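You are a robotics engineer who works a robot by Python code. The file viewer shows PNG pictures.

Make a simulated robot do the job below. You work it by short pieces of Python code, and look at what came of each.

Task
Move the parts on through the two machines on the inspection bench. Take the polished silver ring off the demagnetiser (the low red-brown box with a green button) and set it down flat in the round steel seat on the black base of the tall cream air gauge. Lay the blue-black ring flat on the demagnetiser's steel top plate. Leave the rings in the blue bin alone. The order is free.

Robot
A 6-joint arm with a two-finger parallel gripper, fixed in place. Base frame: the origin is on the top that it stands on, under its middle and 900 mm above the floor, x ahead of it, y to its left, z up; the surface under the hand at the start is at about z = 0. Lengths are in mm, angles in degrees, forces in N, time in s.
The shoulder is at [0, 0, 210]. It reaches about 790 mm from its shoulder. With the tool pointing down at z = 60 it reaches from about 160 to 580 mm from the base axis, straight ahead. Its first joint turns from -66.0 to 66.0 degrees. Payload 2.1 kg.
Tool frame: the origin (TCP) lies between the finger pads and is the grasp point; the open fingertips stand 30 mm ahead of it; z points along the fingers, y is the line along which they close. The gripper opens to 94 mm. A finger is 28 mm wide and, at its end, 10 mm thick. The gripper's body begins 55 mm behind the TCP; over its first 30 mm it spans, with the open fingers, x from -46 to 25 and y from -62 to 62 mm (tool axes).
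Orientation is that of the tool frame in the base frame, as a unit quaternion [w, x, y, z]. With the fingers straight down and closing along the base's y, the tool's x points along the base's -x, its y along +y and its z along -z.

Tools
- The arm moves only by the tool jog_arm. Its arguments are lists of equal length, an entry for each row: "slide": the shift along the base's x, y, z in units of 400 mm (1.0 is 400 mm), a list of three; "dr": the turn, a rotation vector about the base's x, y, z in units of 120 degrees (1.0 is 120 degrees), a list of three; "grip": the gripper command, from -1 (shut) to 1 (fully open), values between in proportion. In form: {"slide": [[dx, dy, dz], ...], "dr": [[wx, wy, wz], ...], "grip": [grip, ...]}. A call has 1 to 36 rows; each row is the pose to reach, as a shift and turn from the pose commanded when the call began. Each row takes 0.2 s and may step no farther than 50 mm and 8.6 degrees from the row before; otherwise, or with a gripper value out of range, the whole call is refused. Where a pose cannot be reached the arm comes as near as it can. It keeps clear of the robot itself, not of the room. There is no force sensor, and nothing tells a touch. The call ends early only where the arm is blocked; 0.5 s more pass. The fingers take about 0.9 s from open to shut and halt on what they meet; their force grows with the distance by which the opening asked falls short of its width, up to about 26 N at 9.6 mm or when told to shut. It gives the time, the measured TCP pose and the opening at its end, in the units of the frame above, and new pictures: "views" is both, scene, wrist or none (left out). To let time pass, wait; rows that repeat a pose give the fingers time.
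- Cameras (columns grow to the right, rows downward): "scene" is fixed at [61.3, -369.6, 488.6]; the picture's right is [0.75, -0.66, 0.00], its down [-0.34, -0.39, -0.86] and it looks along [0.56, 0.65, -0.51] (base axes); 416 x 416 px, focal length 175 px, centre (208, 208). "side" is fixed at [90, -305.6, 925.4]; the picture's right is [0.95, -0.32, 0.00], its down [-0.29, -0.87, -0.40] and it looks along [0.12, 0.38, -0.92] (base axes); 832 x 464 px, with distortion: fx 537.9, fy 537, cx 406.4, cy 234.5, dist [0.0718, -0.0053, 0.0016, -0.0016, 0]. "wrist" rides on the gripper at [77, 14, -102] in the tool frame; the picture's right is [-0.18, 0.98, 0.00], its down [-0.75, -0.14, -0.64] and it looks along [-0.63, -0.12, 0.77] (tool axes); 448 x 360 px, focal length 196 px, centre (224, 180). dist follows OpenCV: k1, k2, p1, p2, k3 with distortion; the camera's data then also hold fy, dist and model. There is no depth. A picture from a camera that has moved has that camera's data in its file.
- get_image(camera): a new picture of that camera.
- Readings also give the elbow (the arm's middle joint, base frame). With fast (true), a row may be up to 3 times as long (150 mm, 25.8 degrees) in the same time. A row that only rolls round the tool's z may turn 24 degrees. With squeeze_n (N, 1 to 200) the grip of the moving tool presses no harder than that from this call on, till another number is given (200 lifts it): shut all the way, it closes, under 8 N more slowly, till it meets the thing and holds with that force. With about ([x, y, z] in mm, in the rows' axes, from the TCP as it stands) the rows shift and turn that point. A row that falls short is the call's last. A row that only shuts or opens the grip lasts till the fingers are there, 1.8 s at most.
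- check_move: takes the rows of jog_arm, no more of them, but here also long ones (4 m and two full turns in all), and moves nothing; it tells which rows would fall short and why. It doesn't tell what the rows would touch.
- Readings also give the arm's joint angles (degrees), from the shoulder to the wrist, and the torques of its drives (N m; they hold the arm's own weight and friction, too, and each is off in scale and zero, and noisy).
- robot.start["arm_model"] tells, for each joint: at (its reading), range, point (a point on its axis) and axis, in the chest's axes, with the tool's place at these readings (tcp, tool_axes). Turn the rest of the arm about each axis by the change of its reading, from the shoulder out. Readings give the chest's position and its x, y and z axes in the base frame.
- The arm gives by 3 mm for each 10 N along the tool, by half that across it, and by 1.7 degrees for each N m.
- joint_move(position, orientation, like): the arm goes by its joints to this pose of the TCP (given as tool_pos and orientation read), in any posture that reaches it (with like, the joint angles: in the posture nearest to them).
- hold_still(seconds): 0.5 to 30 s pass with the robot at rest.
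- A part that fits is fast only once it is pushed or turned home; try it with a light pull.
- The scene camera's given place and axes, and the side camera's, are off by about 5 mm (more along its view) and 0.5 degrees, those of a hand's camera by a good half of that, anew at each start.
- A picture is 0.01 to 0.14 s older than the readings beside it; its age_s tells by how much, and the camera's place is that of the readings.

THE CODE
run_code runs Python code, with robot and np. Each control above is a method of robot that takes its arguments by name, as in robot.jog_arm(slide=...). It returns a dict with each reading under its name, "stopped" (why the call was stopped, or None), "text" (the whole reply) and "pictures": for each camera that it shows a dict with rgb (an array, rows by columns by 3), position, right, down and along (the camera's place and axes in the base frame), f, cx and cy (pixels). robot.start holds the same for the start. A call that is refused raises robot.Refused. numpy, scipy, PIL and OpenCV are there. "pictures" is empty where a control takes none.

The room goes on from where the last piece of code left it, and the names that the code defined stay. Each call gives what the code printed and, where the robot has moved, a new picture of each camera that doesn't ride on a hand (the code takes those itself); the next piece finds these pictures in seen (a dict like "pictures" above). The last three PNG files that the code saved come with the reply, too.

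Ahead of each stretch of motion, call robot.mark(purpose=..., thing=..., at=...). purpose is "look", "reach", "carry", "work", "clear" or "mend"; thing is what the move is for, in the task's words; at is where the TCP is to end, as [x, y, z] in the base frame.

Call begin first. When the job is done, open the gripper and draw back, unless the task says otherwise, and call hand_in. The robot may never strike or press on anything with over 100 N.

Request:
begin()

```text
The code runs in /workdir/runs/start0.
t: 0.0
tool_pos: [360.4, 118.0, 380.7]
orientation: [0.002, 0.0, 1.0, 0.0]
finger_gap: 93.9
joint angles: [-18.2, 14.3, 0.0, 60.3, 0.0, 89.9, 18.2]
joint torques: [0.36, -7.54, 0.18, -5.91, 0.08, -0.03, 0.02]
elbow: [57.8, 17.4, 450.5]
chest position: [-0.6, 0.5, 209.6]
chest axes: [[1.0, 0.0004, 0.0], [-0.0004, 1.0, 0.0], [0.0, 0.0, 1.0]]
at 0 s; pictures: scene, side
```

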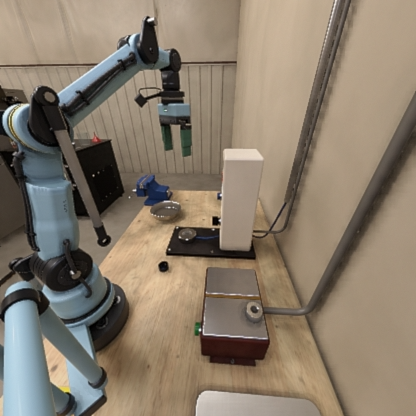

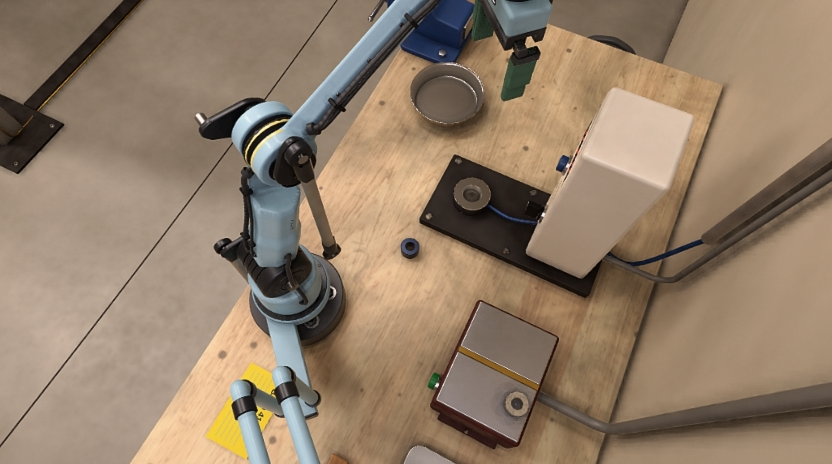

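```python
from PIL import Image
import cv2, json
print(robot.start.keys())
print({k:v for k,v in robot.start.items() if k not in ('pictures',)})
for k,p in robot.start['pictures'].items():
    print(k,{a:b for a,b in p.items() if a!='rgb'})
r=robot.get_image(camera='wrist')
print(r['text'])
W0=r['pictures']['wrist']
print({a:b for a,b in W0.items() if a!='rgb'})
def up(p,name,box=None,s=3):
    im=Image.fromarray(np.asarray(p['rgb']).astype(np.uint8))
    if box: im=im.crop(box)
    im=im.resize((int(im.width*s),int(im.height*s)),Image.LANCZOS)
    im.save(name)
S0=robot.start['pictures']['side']; C0=robot.start['pictures']['scene']
up(W0,'w.png',None,2.5)
up(S0,'s.png',(360,130,680,464),3.5)
up(C0,'c.png',(130,130,330,400),4.5)
```

```text
dict_keys(['stopped', 'text', 't', 'tool_pos', 'orientation', 'finger_gap', 'joint angles', 'joint torques', 'elbow', 'chest position', 'chest axes', 'pictures', 'arm_model'])
{'stopped': None, 'text': 't: 0.0\ntool_pos: [360.4, 118.0, 380.7]\norientation: [0.002, 0.0, 1.0, 0.0]\nfinger_gap: 93.9\njoint angles: [-18.2, 14.3, 0.0, 60.3, 0.0, 89.9, 18.2]\njoint torques: [0.36, -7.54, 0.18, -5.91, 0.08, -0.03, 0.02]\nelbow: [57.8, 17.4, 450.5]\nchest position: [-0.6, 0.5, 209.6]\nchest axes: [[1.0, 0.0004, 0.0], [-0.0004, 1.0, 0.0], [0.0, 0.0, 1.0]]', 't': 0.0, 'tool_pos': [360.4, 118.0, 380.7], 'orientation': [0.002, 0.0, 1.0, 0.0], 'finger_gap': 93.9, 'joint angles': [-18.2, 14.3, 0.0, 60.3, 0.0, 89.9, 18.2], 'joint torques': [0.36, -7.54, 0.18, -5.91, 0.08, -0.03, 0.02], 'elbow': [57.8, 17.4, 450.5], 'chest position': [-0.6, 0.5, 209.6], 'chest axes': [[1.0, 0.0004, 0.0], [-0.0004, 1.0, 0.0], [0.0, 0.0, 1.0]], 'arm_model': {'at': [-18.18, 14.31, 0.0, 60.32, -0.03, 89.92, 18.18], 'range': [[-64.0, 64.0], [-52.0, 84.0], [0.0, 0.0], [28.0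, 167.0], [-164.0, 164.0], [-115.0, 115.0], [-172.0, 172.0]], 'point': [[0.0, 0.0, -110.0], [0.0, 0.0, 0.0], [17.6, 5.8, 72.7], [58.7, 19.3, 242.2], [265.1, 87.0, 366.0], [360.1, 118.2, 366.0], [360.2, 118.2, 305.0]], 'axis': [[0.0, 0.0, -1.0], [0.0, 0.0, 0.0], [0.0, 0.0, 0.0], [0.0, 0.0, 0.0], [0.9501, 0.312, 0.0], [-0.312, 0.9501, -0.0006], [0.0015, -0.0001, -1.0]], 'slides': [False, False, False, False, False, False, False], 'tcp': [360.4, 118.2, 170.0], 'tool_axes': [[-1.0, 0.0001, -0.0015], [0.0001, 1.0, -0.0001], [0.0015, -0.0001, -1.0]]}}
scene {'position': array([  61.3, -369.6,  488.6]), 'right': array([ 0.7546, -0.6561,  0.    ]), 'down': array([-0.3355, -0.3858, -0.8594]), 'along': array([ 0.5639,  0.6486, -0.5113]), 'f': 175.1, 'cx': 208.0, 'cy': 208.0, 'age_s': 0.122}
wrist {'position': array([282.3, 133.5, 481.6]), 'right': array([ 0.1829,  0.9832, -0.0013]), 'down': array([ 0.752 , -0.1391,  0.6443]), 'along': array([ 0.6332, -0.1188, -0.7648]), 'f': 195.6, 'cx': 224.0, 'cy': 180.0, 'age_s': 0.106}
side {'position': array([  90. , -305.6,  925.4]), 'right': array([ 0.9488, -0.3158,  0.    ]), 'down': array([-0.29  , -0.8714, -0.3957]), 'along': array([ 0.1249,  0.3754, -0.9184]), 'f': 537.9, 'cx': 406.4, 'cy': 234.5, 'fy': 537.0, 'dist': array([ 0.0718, -0.0053,  0.0016, -0.0016,  0.    ]), 'model': 'radial', 'age_s': 0.113}
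taken
{'position': array([282.3, 133.5, 481.6]), 'right': array([ 0.1829,  0.9832, -0.0013]), 'down': array([ 0.752 , -0.1391,  0.6443]), 'along': array([ 0.6332, -0.1188, -0.7648]), 'f': 195.6, 'cx': 224.0, 'cy': 180.0, 'age_s': 0.106}
at 0 s; pictures: w.png, s.png, c.png
```

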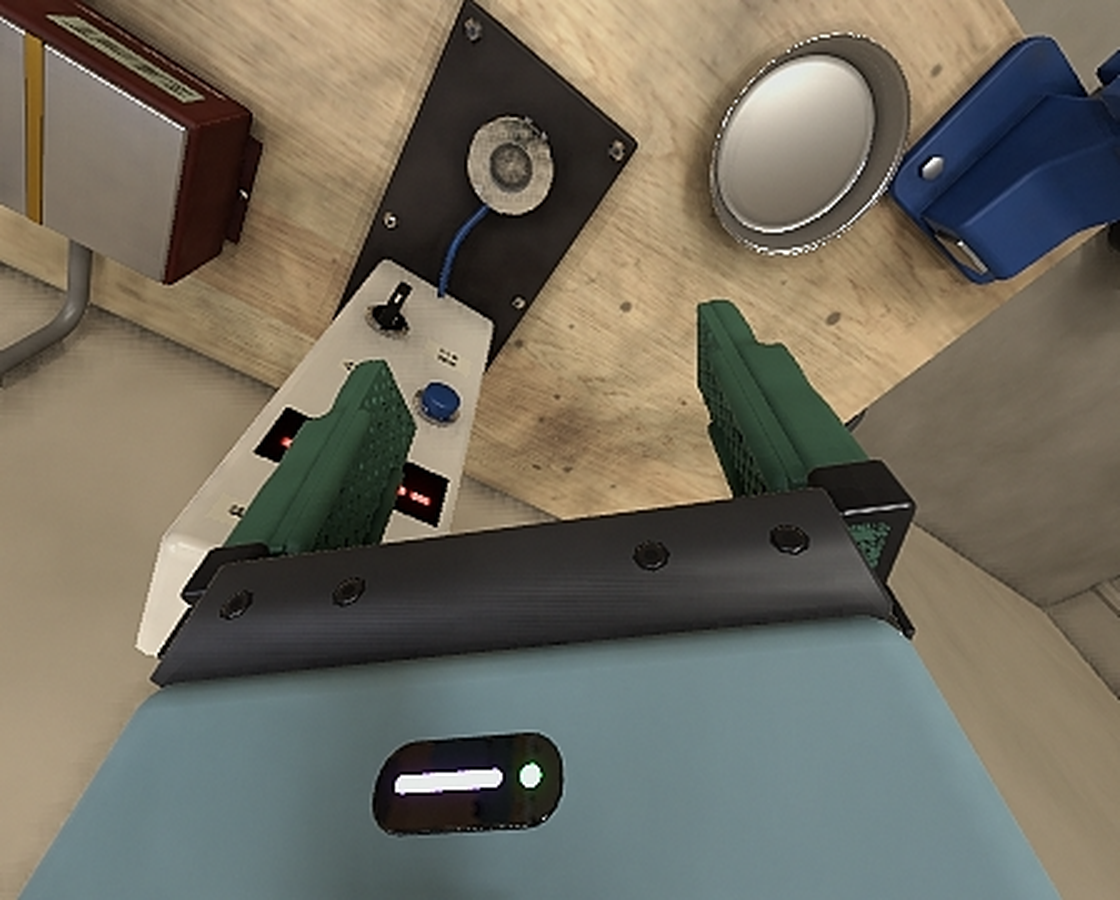

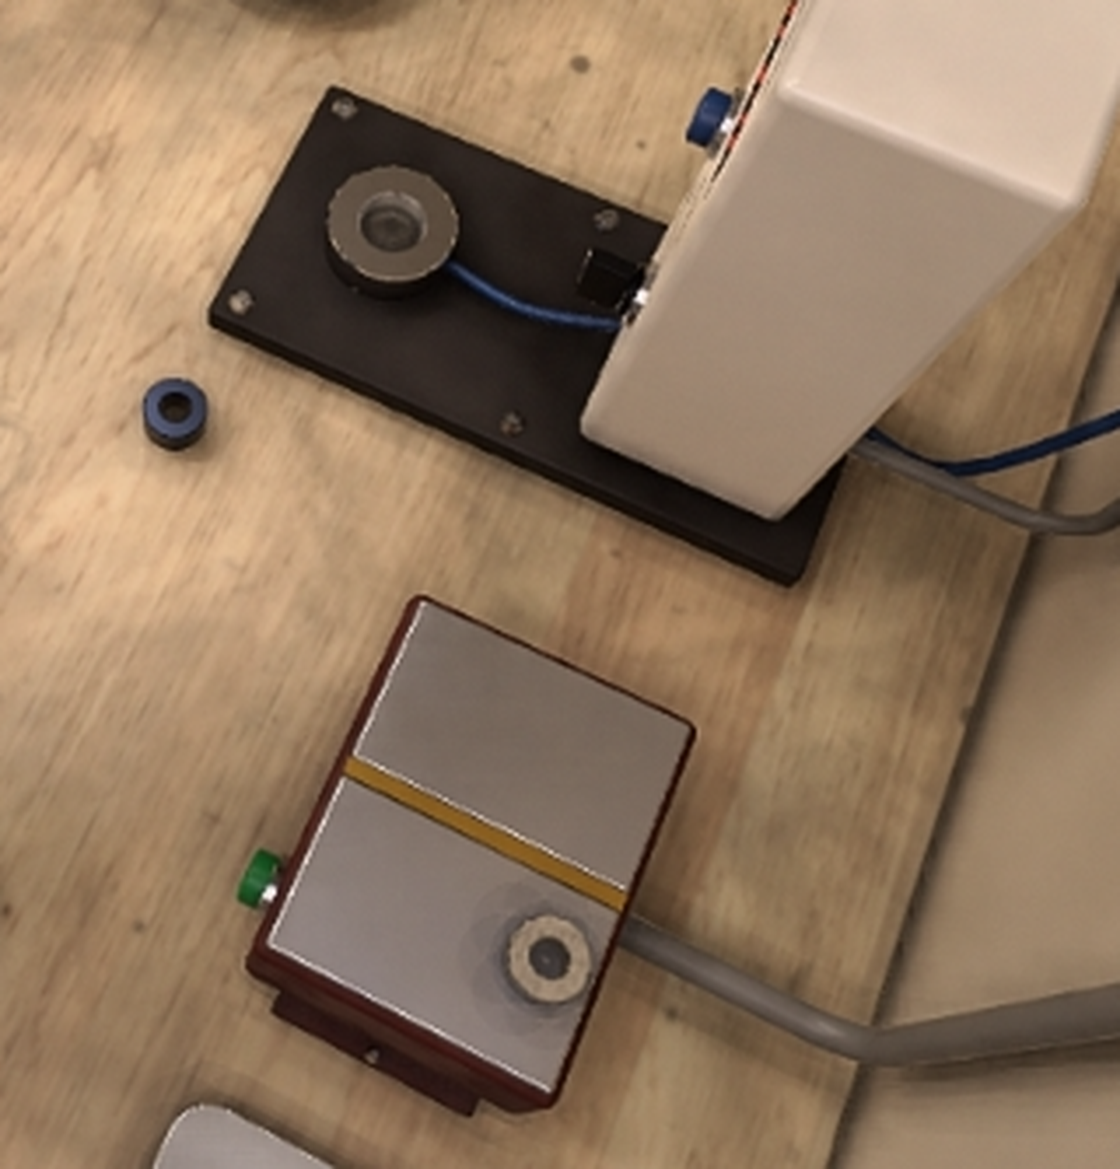

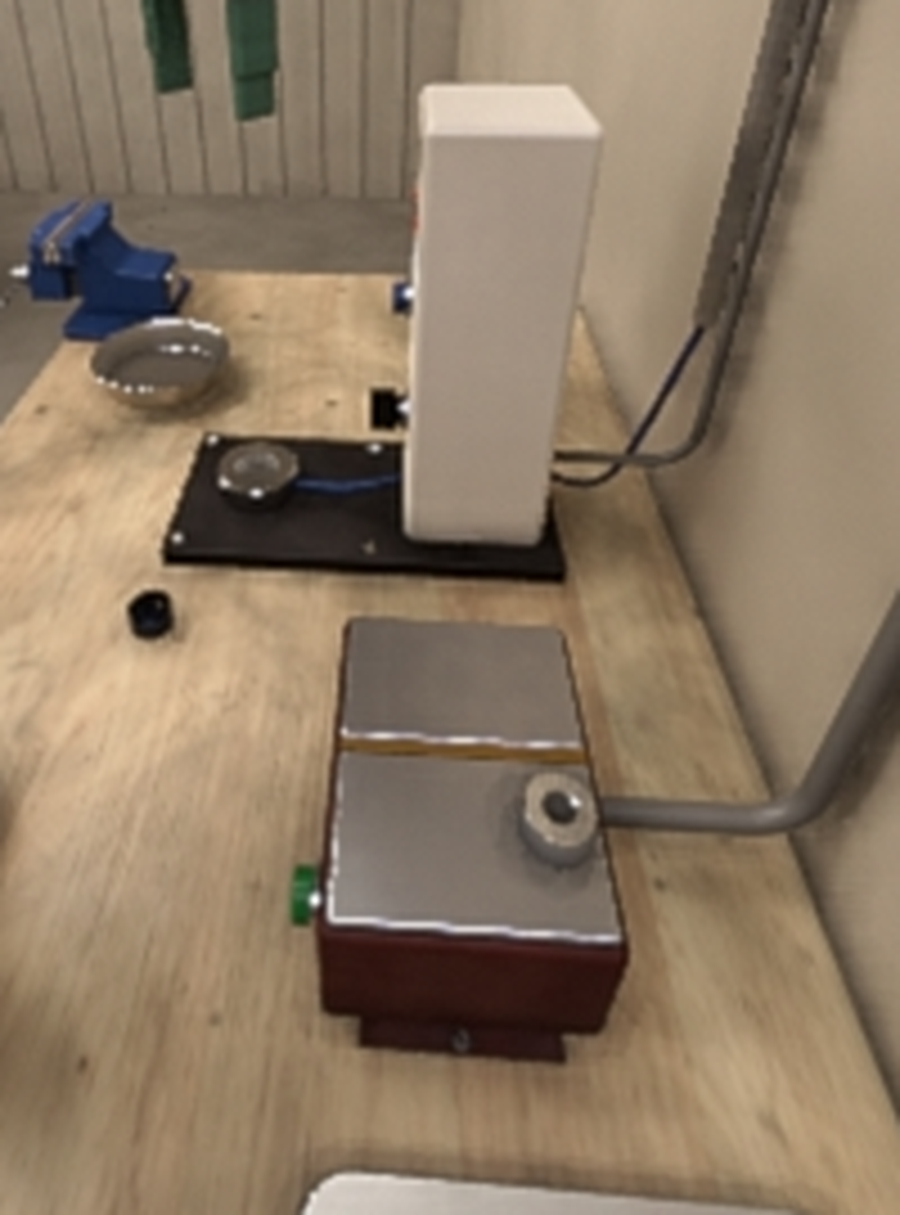

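```python
def ray(p,u,v):
    fx=p['f']; fy=p.get('fy',fx)
    if 'dist' in p:
        K=np.array([[fx,0,p['cx']],[0,fy,p['cy']],[0,0,1.]])
        x,y=cv2.undistortPoints(np.array([[[u,v]]],float),K,np.array(p['dist'],float))[0,0]
    else:
        x=(u-p['cx'])/fx; y=(v-p['cy'])/fy
    d=np.array(p['right'])*x+np.array(p['down'])*y+np.array(p['along'])
    return np.array(p['position'],float), d/np.linalg.norm(d)
def proj(p,P):
    P=np.atleast_2d(np.array(P,float))-np.array(p['position'])
    c=np.stack([P@p['right'],P@p['down'],P@p['along']],1)
    x=c[:,0]/c[:,2]; y=c[:,1]/c[:,2]
    if 'dist' in p:
        k1,k2,p1,p2,k3=p['dist']; r2=x*x+y*y
        g=1+k1*r2+k2*r2**2+k3*r2**3
        x,y=x*g+2*p1*x*y+p2*(r2+2*x*x), y*g+p1*(r2+2*y*y)+2*p2*x*y
    return np.stack([x*p['f']+p['cx'],y*p.get('fy',p['f'])+p['cy']],1)
def onz(p,u,v,z):
    o,d=ray(p,u,v); return o+d*(z-o[2])/d[2]
def tri(*obs):
    A=np.zeros((3,3));b=np.zeros(3);R=[]
    for p,u,v in obs:
        o,d=ray(p,u,v); M=np.eye(3)-np.outer(d,d); A+=M;b+=M@o;R.append((o,M))
    X=np.linalg.solve(A,b)
    return X.round(1),[round(float(np.linalg.norm(M@(X-o))),1) for o,M in R]
s=lambda x,y:(S0,360+x/3.5,130+y/3.5)
c=lambda x,y:(C0,130+x/4.5,130+y/4.5)
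w=lambda x,y:(W0,x/2.5,y/2.5)
print('silver top',tri(s(549,958),c(560,805)))
print('blue top',tri(s(175,406),c(150,606)))
print('seat top',tri(s(393,223),c(258,465)),tri(s(393,223),c(258,465),w(510,165)),tri(s(393,223),w(510,165)))
print('demag corners')
print(tri(s(422,601),c(352,621)),tri(s(692,730),c(560,628)),tri(s(270,944),c(328,919)),tri(s(551,1092),c(619,940)))
print(tri(s(422,601),c(352,621),w(186,128)),tri(s(692,730),c(560,628),w(163,281)))
print('screws',tri(s(344,106),c(212,439),w(617,151)),tri(s(240,300),c(177,539),w(473,29)),tri(s(511,423),c(369,547),w(390,220)),tri(s(605,217),c(374,447),w(518,302)))
print('gauge top',tri(s(787,95),c(425,135)),tri(s(1075,205),c(600,133)))
print('knob',tri(s(600,275),c(380,408)),'button',tri(s(700,115),c(398,297)))
def crops(items,name,s=10):
    ims=[]
    for p,(u,v),h in items:
        im=Image.fromarray(np.asarray(p['rgb']).astype(np.uint8)).crop((u-h,v-h,u+h,v+h)).resize((400,400),Image.BICUBIC)
        ims.append(im)
    n=len(ims); cols=min(n,3); rows=(n+cols-1)//cols
    o=Image.new('RGB',(400*cols,400*rows))
    for i,im in enumerate(ims): o.paste(im,(400*(i%cols),400*(i//cols)))
    o.save(name)
crops([(S0,(517,404),20),(S0,(410,247),20),(S0,(472,195),25),(C0,(254,311),20),(C0,(163,266),20),(C0,(187,235),20),(W0,(204,66),25)],'k.png')
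```

```text
silver top (array([ 265.7, -277. ,  126.1]), [2.1, 2.1])
blue top (array([213.9,  38.6,  23.4]), [2.4, 2.4])
seat top (array([349.3,  87.4,  56.3]), [2.3, 2.3]) (array([347.1,  83.4,  61.3]), [3.0, 2.3, 0.9]) (array([345.3,  83.5,  67.1]), [1.1, 1.1])
demag corners
(array([ 280.4, -115. ,   92.9]), [2.3, 2.3]) (array([ 367.4, -207.5,  102.2]), [1.3, 1.3]) (array([ 163.5, -233.7,   97.4]), [1.9, 1.9]) (array([ 250.1, -322.8,  105. ]), [1.3, 1.3])
(array([ 279.9, -117.2,   97.2]), [3.4, 1.7, 2.2]) (array([ 370. , -206.1,   97.1]), [1.6, 1.9, 0.6])
screws (array([354.1, 167. ,  39.4]), [4.4, 2.2, 3.6]) (array([263.5,  77.1,  34.8]), [4.4, 1.9, 3.9]) (array([371.4, -30.7,  35.3]), [4.0, 2.8, 1.4]) (array([461.5,  60.7,  37.5]), [4.2, 2.8, 2.0])
gauge top (array([404. , -44.5, 358.9]), [1.1, 1.1]) (array([ 474. , -116.3,  362.4]), [0.6, 0.6])
knob (array([404.6,  -6.2, 140.3]), [1.7, 1.7]) button (array([450.,  25., 209.]), [2.4, 2.4])
at 0 s; pictures: k.png
```

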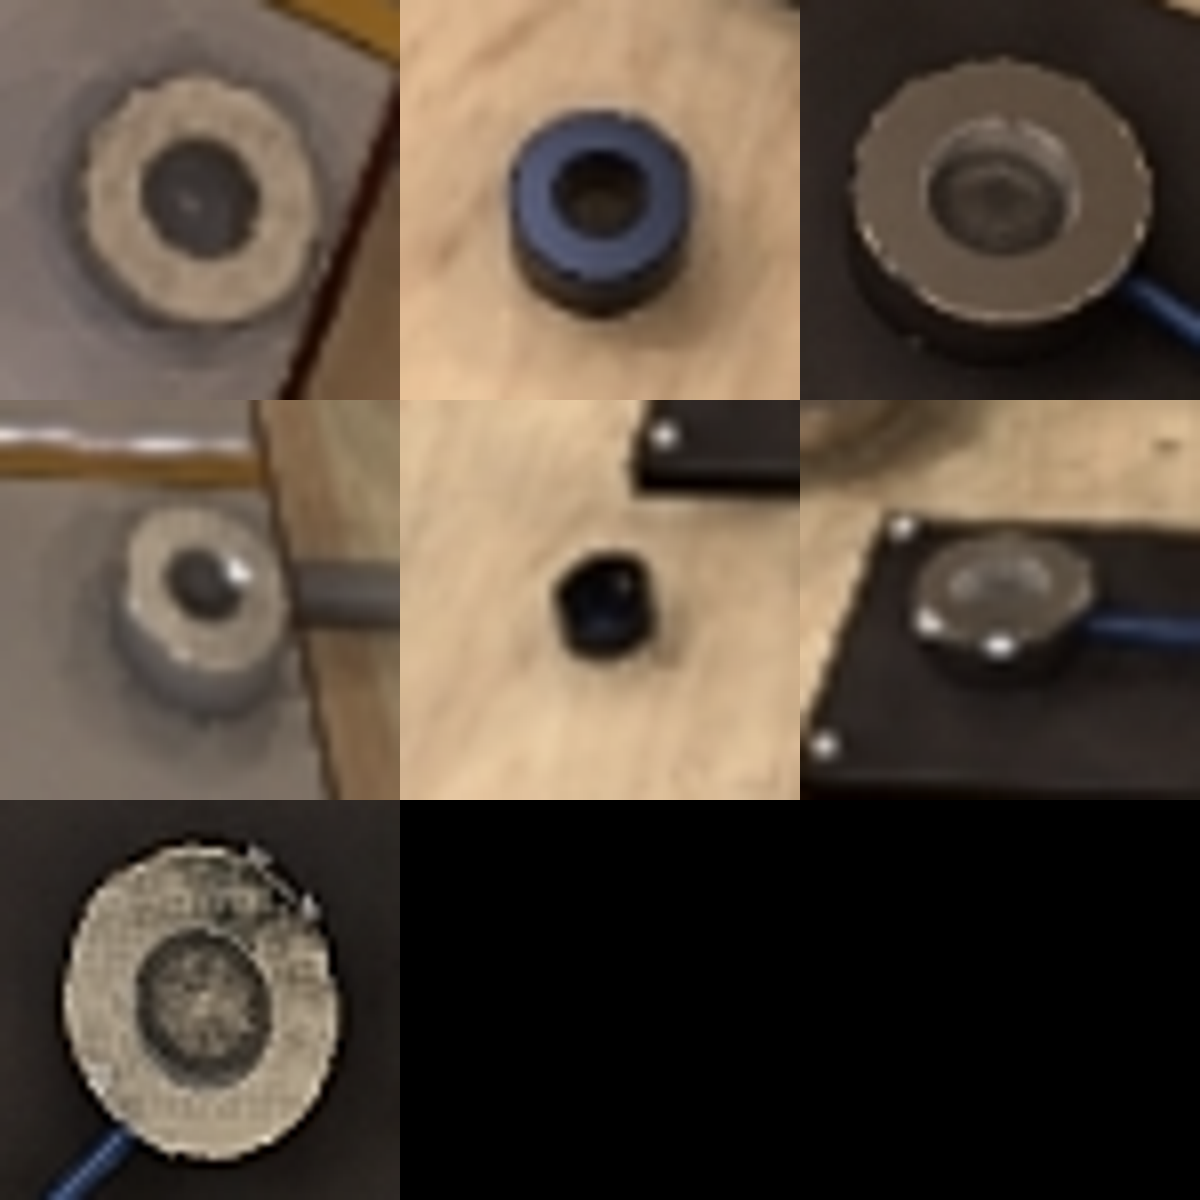

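```python
from scipy.spatial.transform import Rotation as Rot, Slerp
from scipy.interpolate import CubicSpline, PchipInterpolator
def Rq(q): return Rot.from_quat([q[1],q[2],q[3],q[0]])
def Ryaw(y): return Rot.from_euler('z',y,degrees=True)*Rq([0,0,1,0])
CMD={'p':np.array(robot.start['tool_pos'],float),'R':Rq(robot.start['orientation']),'g':1.0}
G=lambda gap: gap/47.-1
LOG=[]
def plan(pts,R1=None,g1=None,step=42,n=None,gspan=(0,1),smooth=True):
    P=np.array([CMD['p']]+[np.array(q,float) for q in pts])
    if len(P)==2: dense=np.linspace(P[0],P[1],200)
    else:
        from scipy.interpolate import BSpline
        k=min(3,len(P)-1); m=len(P)
        t=np.r_[[0]*k,np.linspace(0,1,m-k+1),[1]*k]
        dense=BSpline(t,P,k)(np.linspace(0,1,400))
    L=np.r_[0,np.cumsum(np.linalg.norm(np.diff(dense,axis=0),axis=1))]
    R1=CMD['R'] if R1 is None else R1
    rv=(R1*CMD['R'].inv()).as_rotvec(degrees=True)
    g1=CMD['g'] if g1 is None else g1
    def prof(n):
        t=(np.arange(n)+.5)/n
        v=np.sin(np.clip(np.minimum(t,1-t)/0.3,0,1)*np.pi/2) if smooth else np.ones(n)
        return np.cumsum(v)/v.sum()
    if n is None:
        n=1
        while True:
            m=np.diff(np.r_[0,prof(n)]).max()
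            if m*L[-1]<=step and m*np.linalg.norm(rv)<=8: break
            n+=1
    S=prof(n)
    pos=np.stack([np.interp(S*L[-1],L,dense[:,i]) for i in range(3)],1) if L[-1]>1e-6 else np.tile(P[-1],(n,1))
    gs=np.clip((S-gspan[0])/(gspan[1]-gspan[0]),0,1)
    return dict(pos=pos,rv=S[:,None]*rv,grip=CMD['g']+(g1-CMD['g'])*gs,R1=R1)
def rows(pl):
    return dict(slide=((pl['pos']-CMD['p'])/400).tolist(),dr=(pl['rv']/120).tolist(),grip=[float(np.clip(g,-1,1)) for g in pl['grip']])
def run(pl,views='wrist',**kw):
    r=robot.jog_arm(**rows(pl),views=views,**kw)
    CMD['p']=pl['pos'][-1].copy(); CMD['R']=pl['R1']; CMD['g']=float(pl['grip'][-1])
    print(r['text']); print('stopped',r['stopped'],'cmd',CMD['p'].round(1))
    LOG.append(r); return r
pl=plan([(214,39,105)],Ryaw(-40),G(56))
print(len(pl['pos']))
print(robot.check_move(**rows(pl))['text'])
robot.mark(purpose='reach',thing='blue-black ring',at=[214,39,105])
r1=run(pl)
W1=robot.get_image(camera='wrist')['pictures']['wrist']
up(W1,'w.png',None,2.5)
```

```text
10
every row is in reach
t: 3.0
tool_pos: [214.6, 41.3, 105.2]
orientation: [-0.002, 0.343, 0.939, -0.002]
finger_gap: 56.4
joint angles: [-10.5, -20.1, 0.0, 125.2, 0.0, 90.3, 50.7]
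joint torques: [0.46, -1.85, 0.38, -5.98, 0.03, 0.01, 0.05]
elbow: [-85.1, -15.6, 444.8]
joints allow a turn about the tool's z of: [120.0, -220.0]
chest position: [-0.6, 0.5, 209.6]
chest axes: [[1.0, 0.0, 0.0], [0.0, 1.0, 0.0], [0.0, 0.0, 1.0]]
stopped None cmd [214.  39. 105.]
at 3 s; pictures: scene, side, w.png
```

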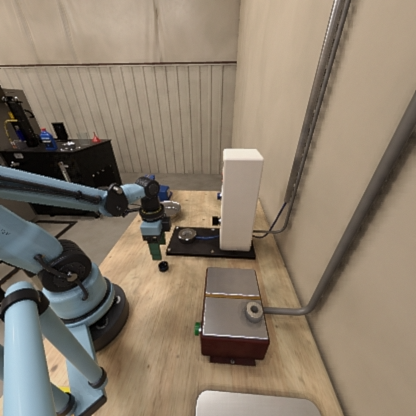

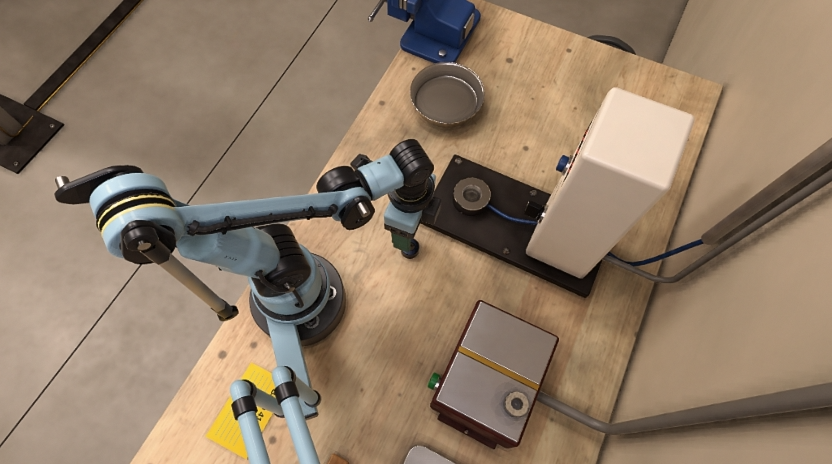

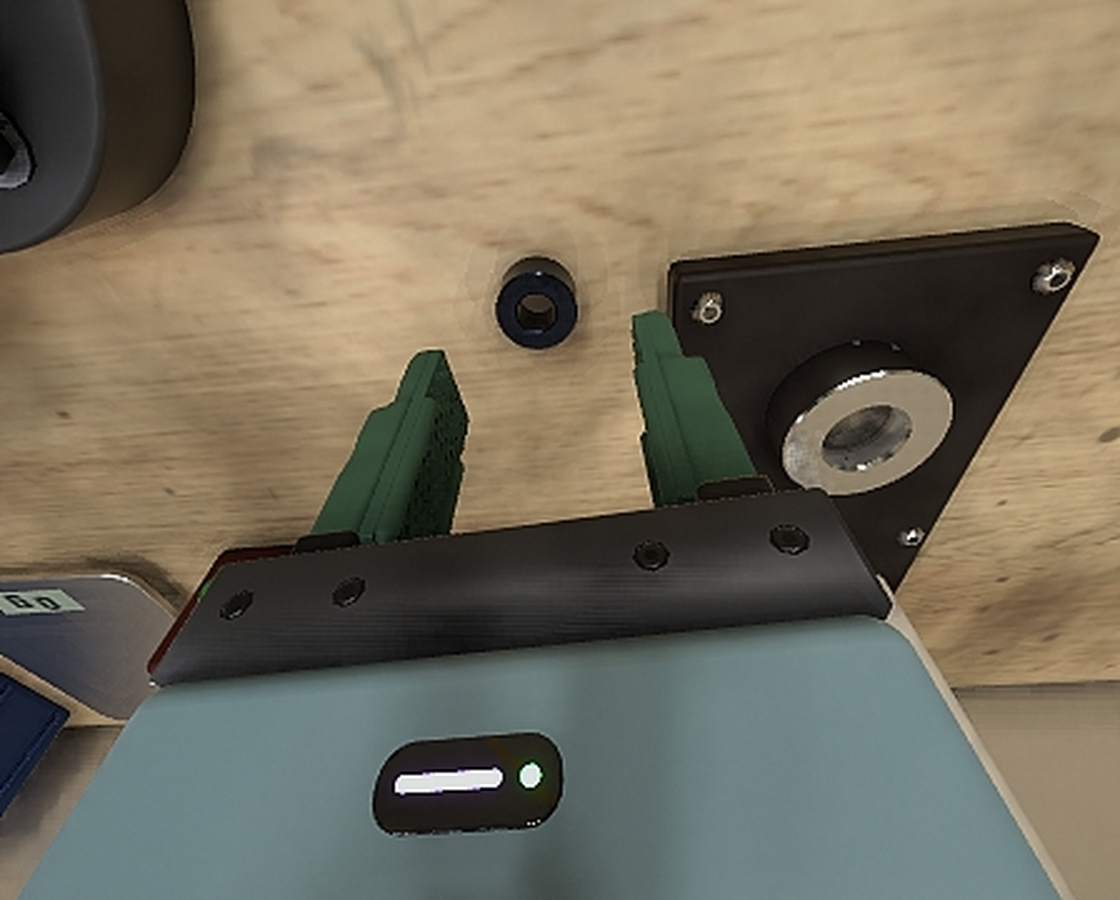

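```python
from PIL import ImageDraw
def camtool(W,r):
    R=Rq(r['orientation']).as_matrix(); p=np.array(r['tool_pos'])
    return (R.T@(W['position']-p)).round(2),[ (R.T@W[k]).round(4) for k in('right','down','along')]
print(camtool(W0,robot.start));print(camtool(W1,r1))
print(W1['position'],r1['pictures']['wrist']['position'])
S1=seen['side'];C1=seen['scene']
def zoom(p,box,sc,name=None,gamma=1.0,pts=None,grid=10):
    a=np.asarray(p['rgb']).astype(float)/255
    im=Image.fromarray((255*a**gamma).astype(np.uint8)).crop(box)
    im=im.resize((int(im.width*sc),int(im.height*sc)),Image.BICUBIC)
    d=ImageDraw.Draw(im)
    if grid:
        for u in range(-(-box[0]//grid)*grid,box[2],grid):
            x=(u-box[0])*sc; d.line([x,0,x,8],fill='yellow'); d.text((x+2,8),str(u),fill='yellow')
        for v in range(-(-box[1]//grid)*grid,box[3],grid):
            y=(v-box[1])*sc; d.line([0,y,8,y],fill='yellow'); d.text((10,y-4),str(v),fill='yellow')
    if pts is not None:
        for Q,col in pts:
            for u,v in Q:
                x=(u-box[0])*sc;y=(v-box[1])*sc; d.ellipse([x-1.2,y-1.2,x+1.2,y+1.2],fill=col)
    if name: im.save(name)
    return im
zoom(W1,(150,90,290,190),8,'a.png',0.6)
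zoom(W1,(260,80,448,230),6,'b.png',0.8)
zoom(C1,(135,215,265,285),8,'c.png',0.8)
```

```text
(array([  77.7 ,   15.5 , -101.21]), [array([-0.1829,  0.9832,  0.002 ]), array([-0.7546, -0.1391, -0.6413]), array([-0.6301, -0.1188,  0.7673])])
(array([  77.44,   13.01, -101.28]), [array([-1.857e-01,  9.826e-01,  2.000e-04]), array([-0.7543, -0.1424, -0.6409]), array([-0.6298, -0.1192,  0.7675])])
[164.3 101.4 206.6] [164.3 101.4 206.6]
at 3 s; pictures: a.png, b.png, c.png
```

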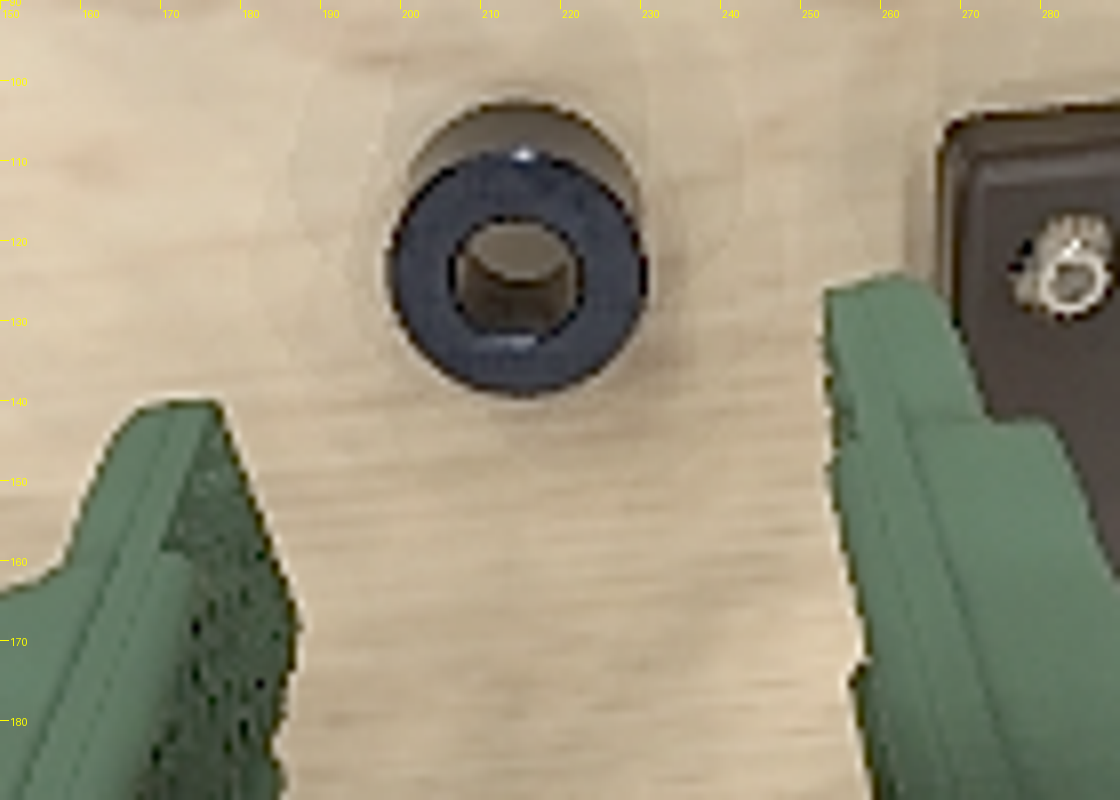

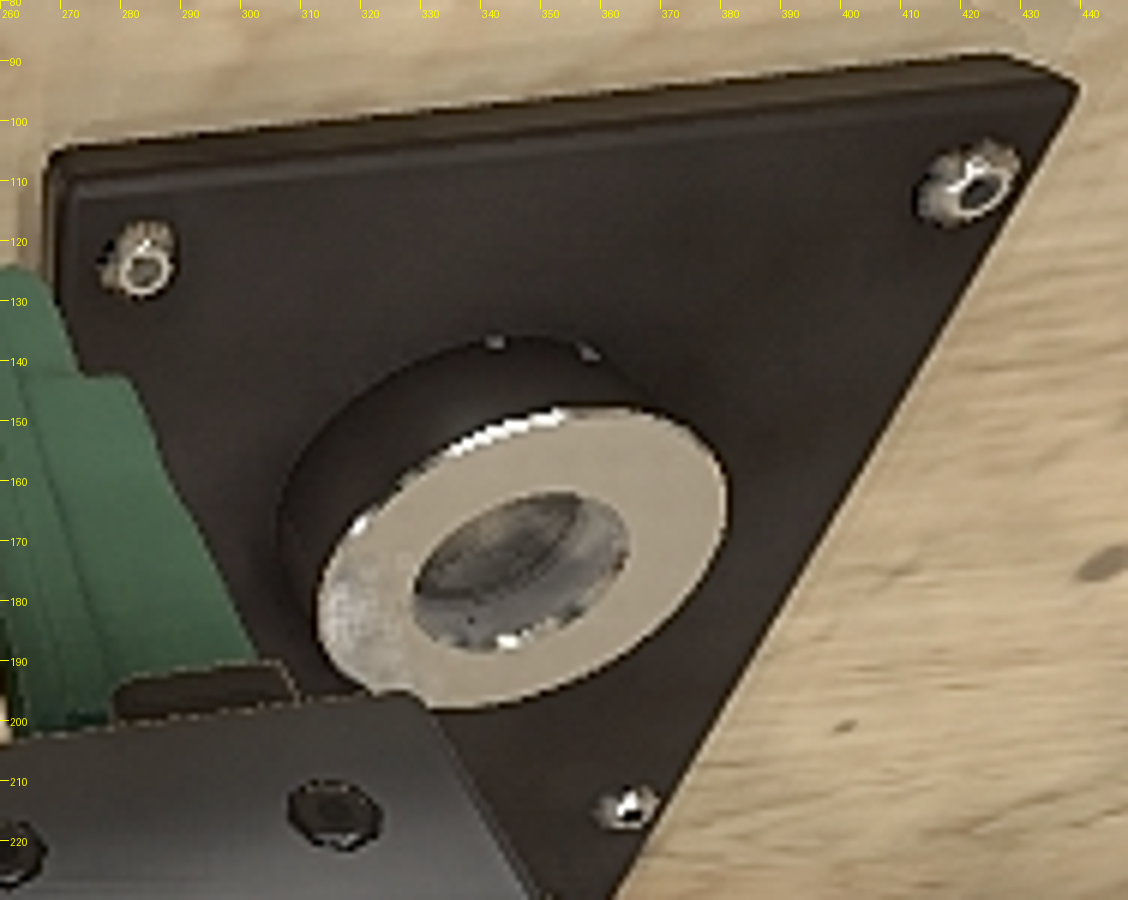

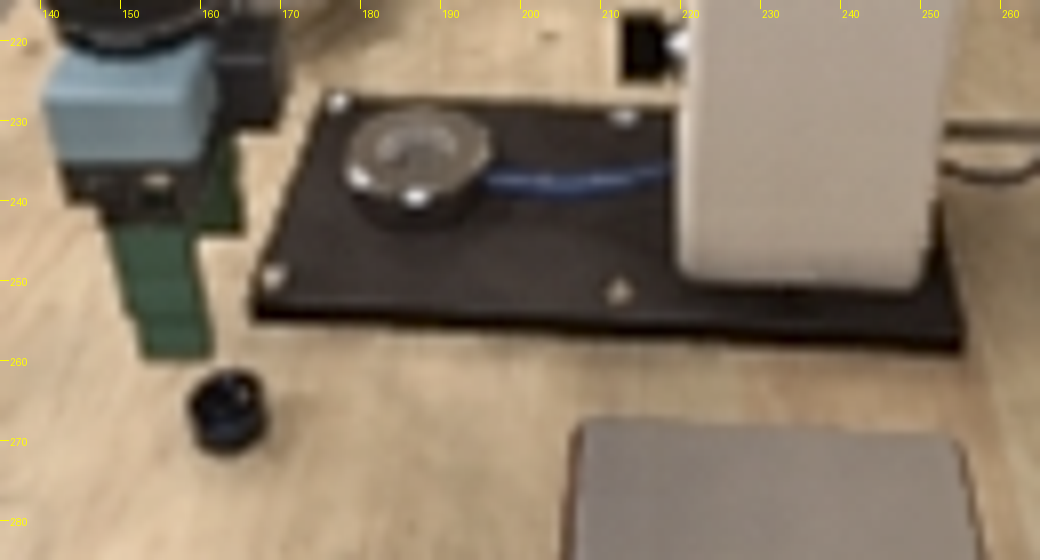

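```python
zoom(W0,(130,0,350,150),5.5,'a.png',0.8)
zoom(S0,(390,130,600,300),5.5,'b.png',0.8)
zoom(S0,(420,290,580,460),6,'c.png',0.9)
```

```text
at 3 s; pictures: a.png, b.png, c.png
```

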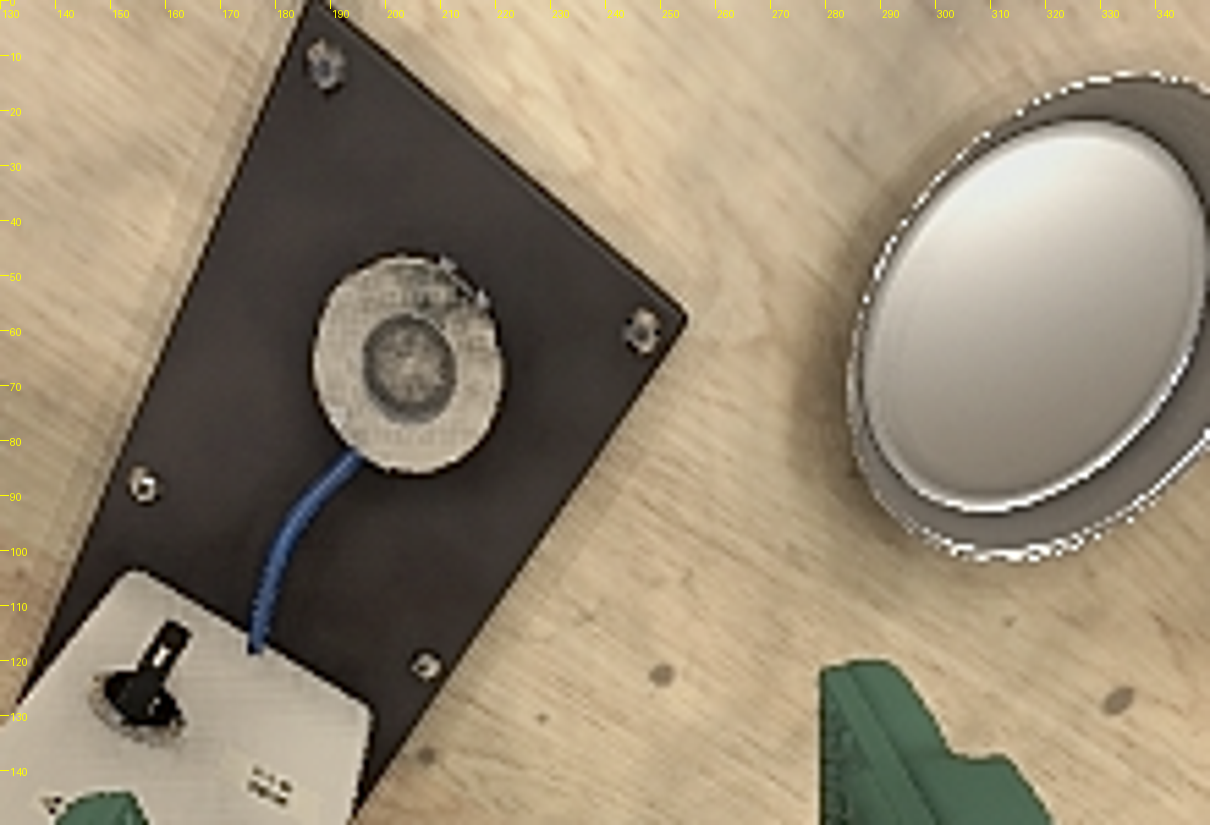

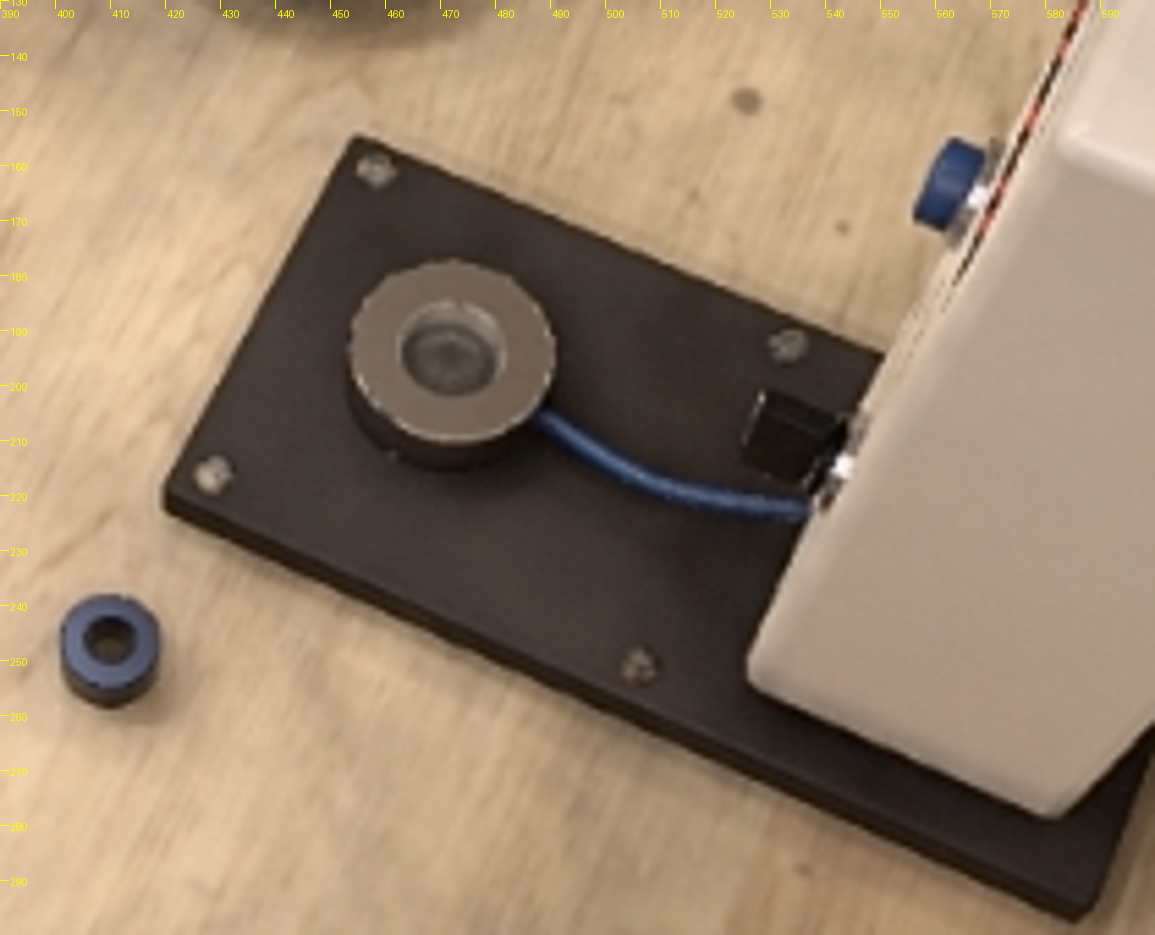

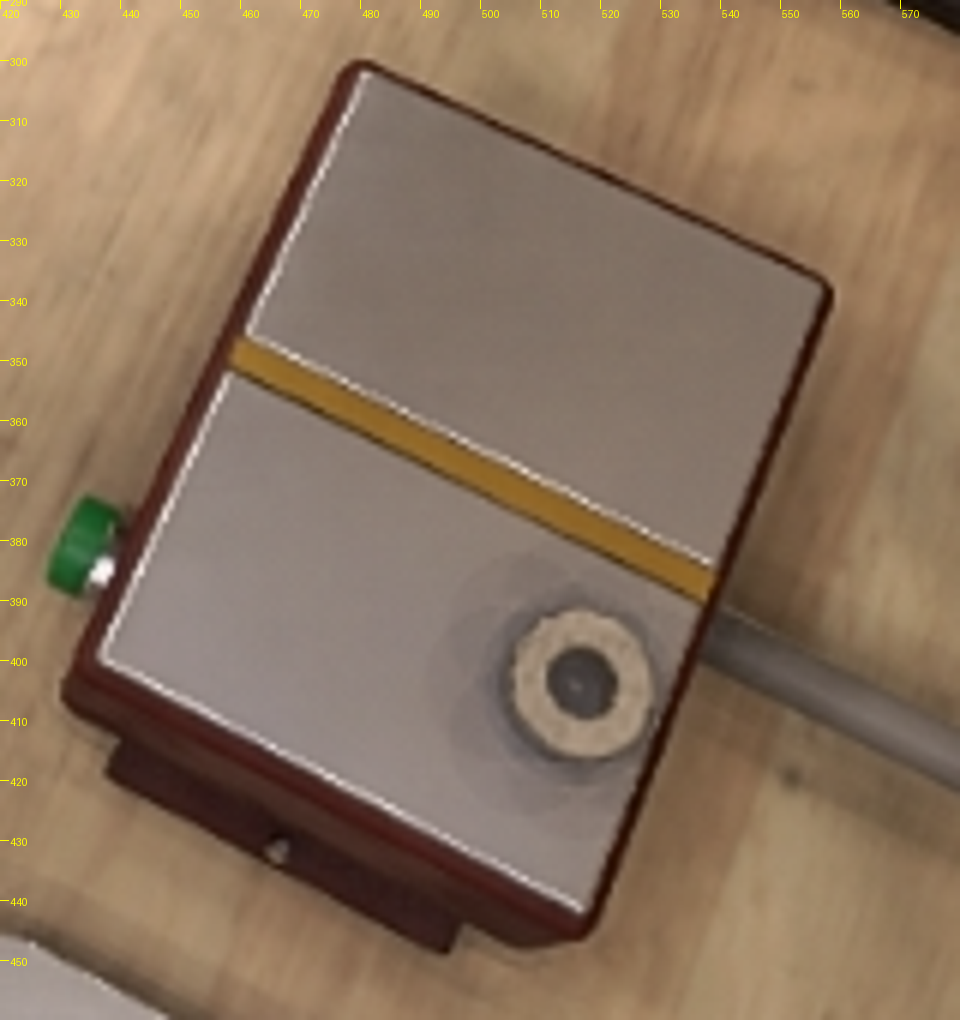

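```python
from scipy.optimize import least_squares
from scipy.ndimage import map_coordinates, gaussian_filter
VIEW={'S':S0,'C':C0,'W0':W0,'W1':W1}
def cr(o,sc): return lambda x,y:(o[0]+x/sc,o[1]+y/sc)
a=cr((130,0),5.5);b=cr((390,130),5.5);e=cr((260,80),6);f_=cr((135,215),8);g=cr((420,290),6);cc=cr((130,130),4.5);ww=cr((0,0),2.5);ss=cr((360,130),3.5)
PTS={'sA':{'W0':a(325,66),'S':b(213,472),'W1':e(146,270),'C':f_(273,273)},
 'sB':{'W0':a(643,331),'S':b(376,167),'W1':e(979,191),'C':f_(338,98)},
 'sC':{'W0':a(145,486),'S':b(639,664),'C':f_(619,286)},
 'sD':{'W0':a(427,665),'S':b(789,343),'W1':e(632,808),'C':f_(624,113)},
 'k1':{'W0':a(662,675),'S':b(747,100),'W1':e(1104,563),'C':f_(548,37)},
 'k2':{'W0':a(543,718),'S':b(842,228),'W1':e(846,726)},
 'd1':{'S':g(366,71),'C':cc(352,621),'W0':ww(186,128)},
 'd2':{'S':g(824,290),'C':cc(560,628),'W0':ww(163,281)},
 'd3':{'S':g(100,659),'C':cc(328,919)},
 'd4':{'S':g(584,914),'C':cc(619,940)},
 'd5':{'S':g(247,333),'C':cc(342,737)},
 'd6':{'S':g(714,566),'C':cc(582,747)},
}
def ell(cx,cy,a,b,th,n=48,rng=(0,360)):
    t=np.radians(np.linspace(*rng,n,endpoint=False));th=np.radians(th)
    return np.stack([cx+a*np.cos(t)*np.cos(th)-b*np.sin(t)*np.sin(th),cy+a*np.cos(t)*np.sin(th)+b*np.sin(t)*np.cos(th)],1)
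def fitell(P,n=48,rng=(0,360)):
    (cx,cy),(A,B),th=cv2.fitEllipse(np.array(P,np.float32)); return ell(cx,cy,A/2,B/2,th,n)
def snap(p,Q,w=1.5,sign=0,sig=0.5,ch=None,closed=True,minG=4):
    I=np.asarray(p['rgb']).astype(float); I=I.mean(2) if ch is None else I@np.array(ch,float)
    I=gaussian_filter(I,sig)
    T=np.gradient(Q,axis=0) if not closed else np.roll(Q,-1,0)-np.roll(Q,1,0)
    N=np.stack([T[:,1],-T[:,0]],1);N/=np.linalg.norm(N,axis=1)[:,None]
    if np.mean(np.sum(N*(Q-Q.mean(0)),1))<0:N=-N
    t=np.arange(-w,w+.01,.05);out=[]
    for q,n in zip(Q,N):
        X=q+t[:,None]*n
        v=map_coordinates(I,[X[:,1]-.5,X[:,0]-.5],order=3,mode='nearest'); gr=np.gradient(v,t)
        gr=np.abs(gr) if sign==0 else gr*sign
        i=gr.argmax()
        if 0<i<len(t)-1 and gr[i]>minG: out.append(X[i])
    return np.array(out)
h=cr((150,90),8)
EDG={}
EDG['seatO','W1']=snap(W1,fitell([e(*q) for q in [(317,612),(360,530),(450,452),(600,406),(700,428),(727,505),(680,600),(560,682),(440,709),(345,680)]]),sign=-1)
EDG['seatI','W1']=snap(W1,fitell([e(*q) for q in [(413,600),(450,535),(550,492),(615,510),(628,545),(575,618),(480,650),(430,635)]]),sign=1)
EDG['seatO','W0']=snap(W0,fitell([a(*q) for q in [(313,360),(340,282),(402,255),(470,280),(504,375),(478,445),(415,473),(340,435)]]),sign=-1)
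EDG['seatI','W0']=snap(W0,fitell([a(*q) for q in [(362,365),(375,327),(407,313),(445,333),(457,372),(443,408),(412,422),(375,403)]]),sign=1)
EDG['seatO','S']=snap(S0,fitell([b(*q) for q in [(350,350),(380,285),(453,259),(525,285),(556,352),(525,415),(453,442),(380,415)]]),sign=-1)
EDG['blueO','W1']=snap(W1,fitell([h(*q) for q in [(388,272),(425,180),(517,146),(610,182),(649,272),(610,360),(520,397),(425,360)]]),sign=1,ch=(1,0,0))
EDG['blueB','W1']=snap(W1,ell(*h(522,218),118/8,118/8,0,12,(215,330)),sign=1,closed=False)
EDG['blueO','S']=snap(S0,fitell([b(*q) for q in [(60,640),(75,605),(110,593),(146,606),(161,640),(146,675),(110,688),(75,675)]]),sign=-1,ch=(-1,0,1),minG=2)
EDG['silvO','S']=snap(S0,fitell([g(*q) for q in [(510,683),(530,630),(582,608),(635,632),(655,685),(635,738),(585,760),(530,738)]]),sign=-1,ch=(1,0,-1),minG=2)
def montage(ims,name,cols=3):
    w=max(i.width for i in ims);hh=max(i.height for i in ims);o=Image.new('RGB',(w*min(cols,len(ims)),hh*((len(ims)+cols-1)//cols)))
    for i,im in enumerate(ims):o.paste(im,(w*(i%cols),hh*(i//cols)))
    o.save(name)
def around(v,keys,half,sz=400,extra=None):
    Q=np.vstack([EDG[k,v] for k in keys]);c0=Q.mean(0).round().astype(int)
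    return zoom(VIEW[v],(c0[0]-half,c0[1]-half,c0[0]+half,c0[1]+half),sz/2/half,pts=[(Q,'red')]+(extra or []),gamma=.8)
montage([around('W1',['seatO','seatI'],40),around('W0',['seatO','seatI'],25),around('S',['seatO'],25),around('W1',['blueO','blueB'],25),around('S',['blueO'],16),around('S',['silvO'],16)],'k.png')
```

```text
at 3 s; pictures: k.png
```

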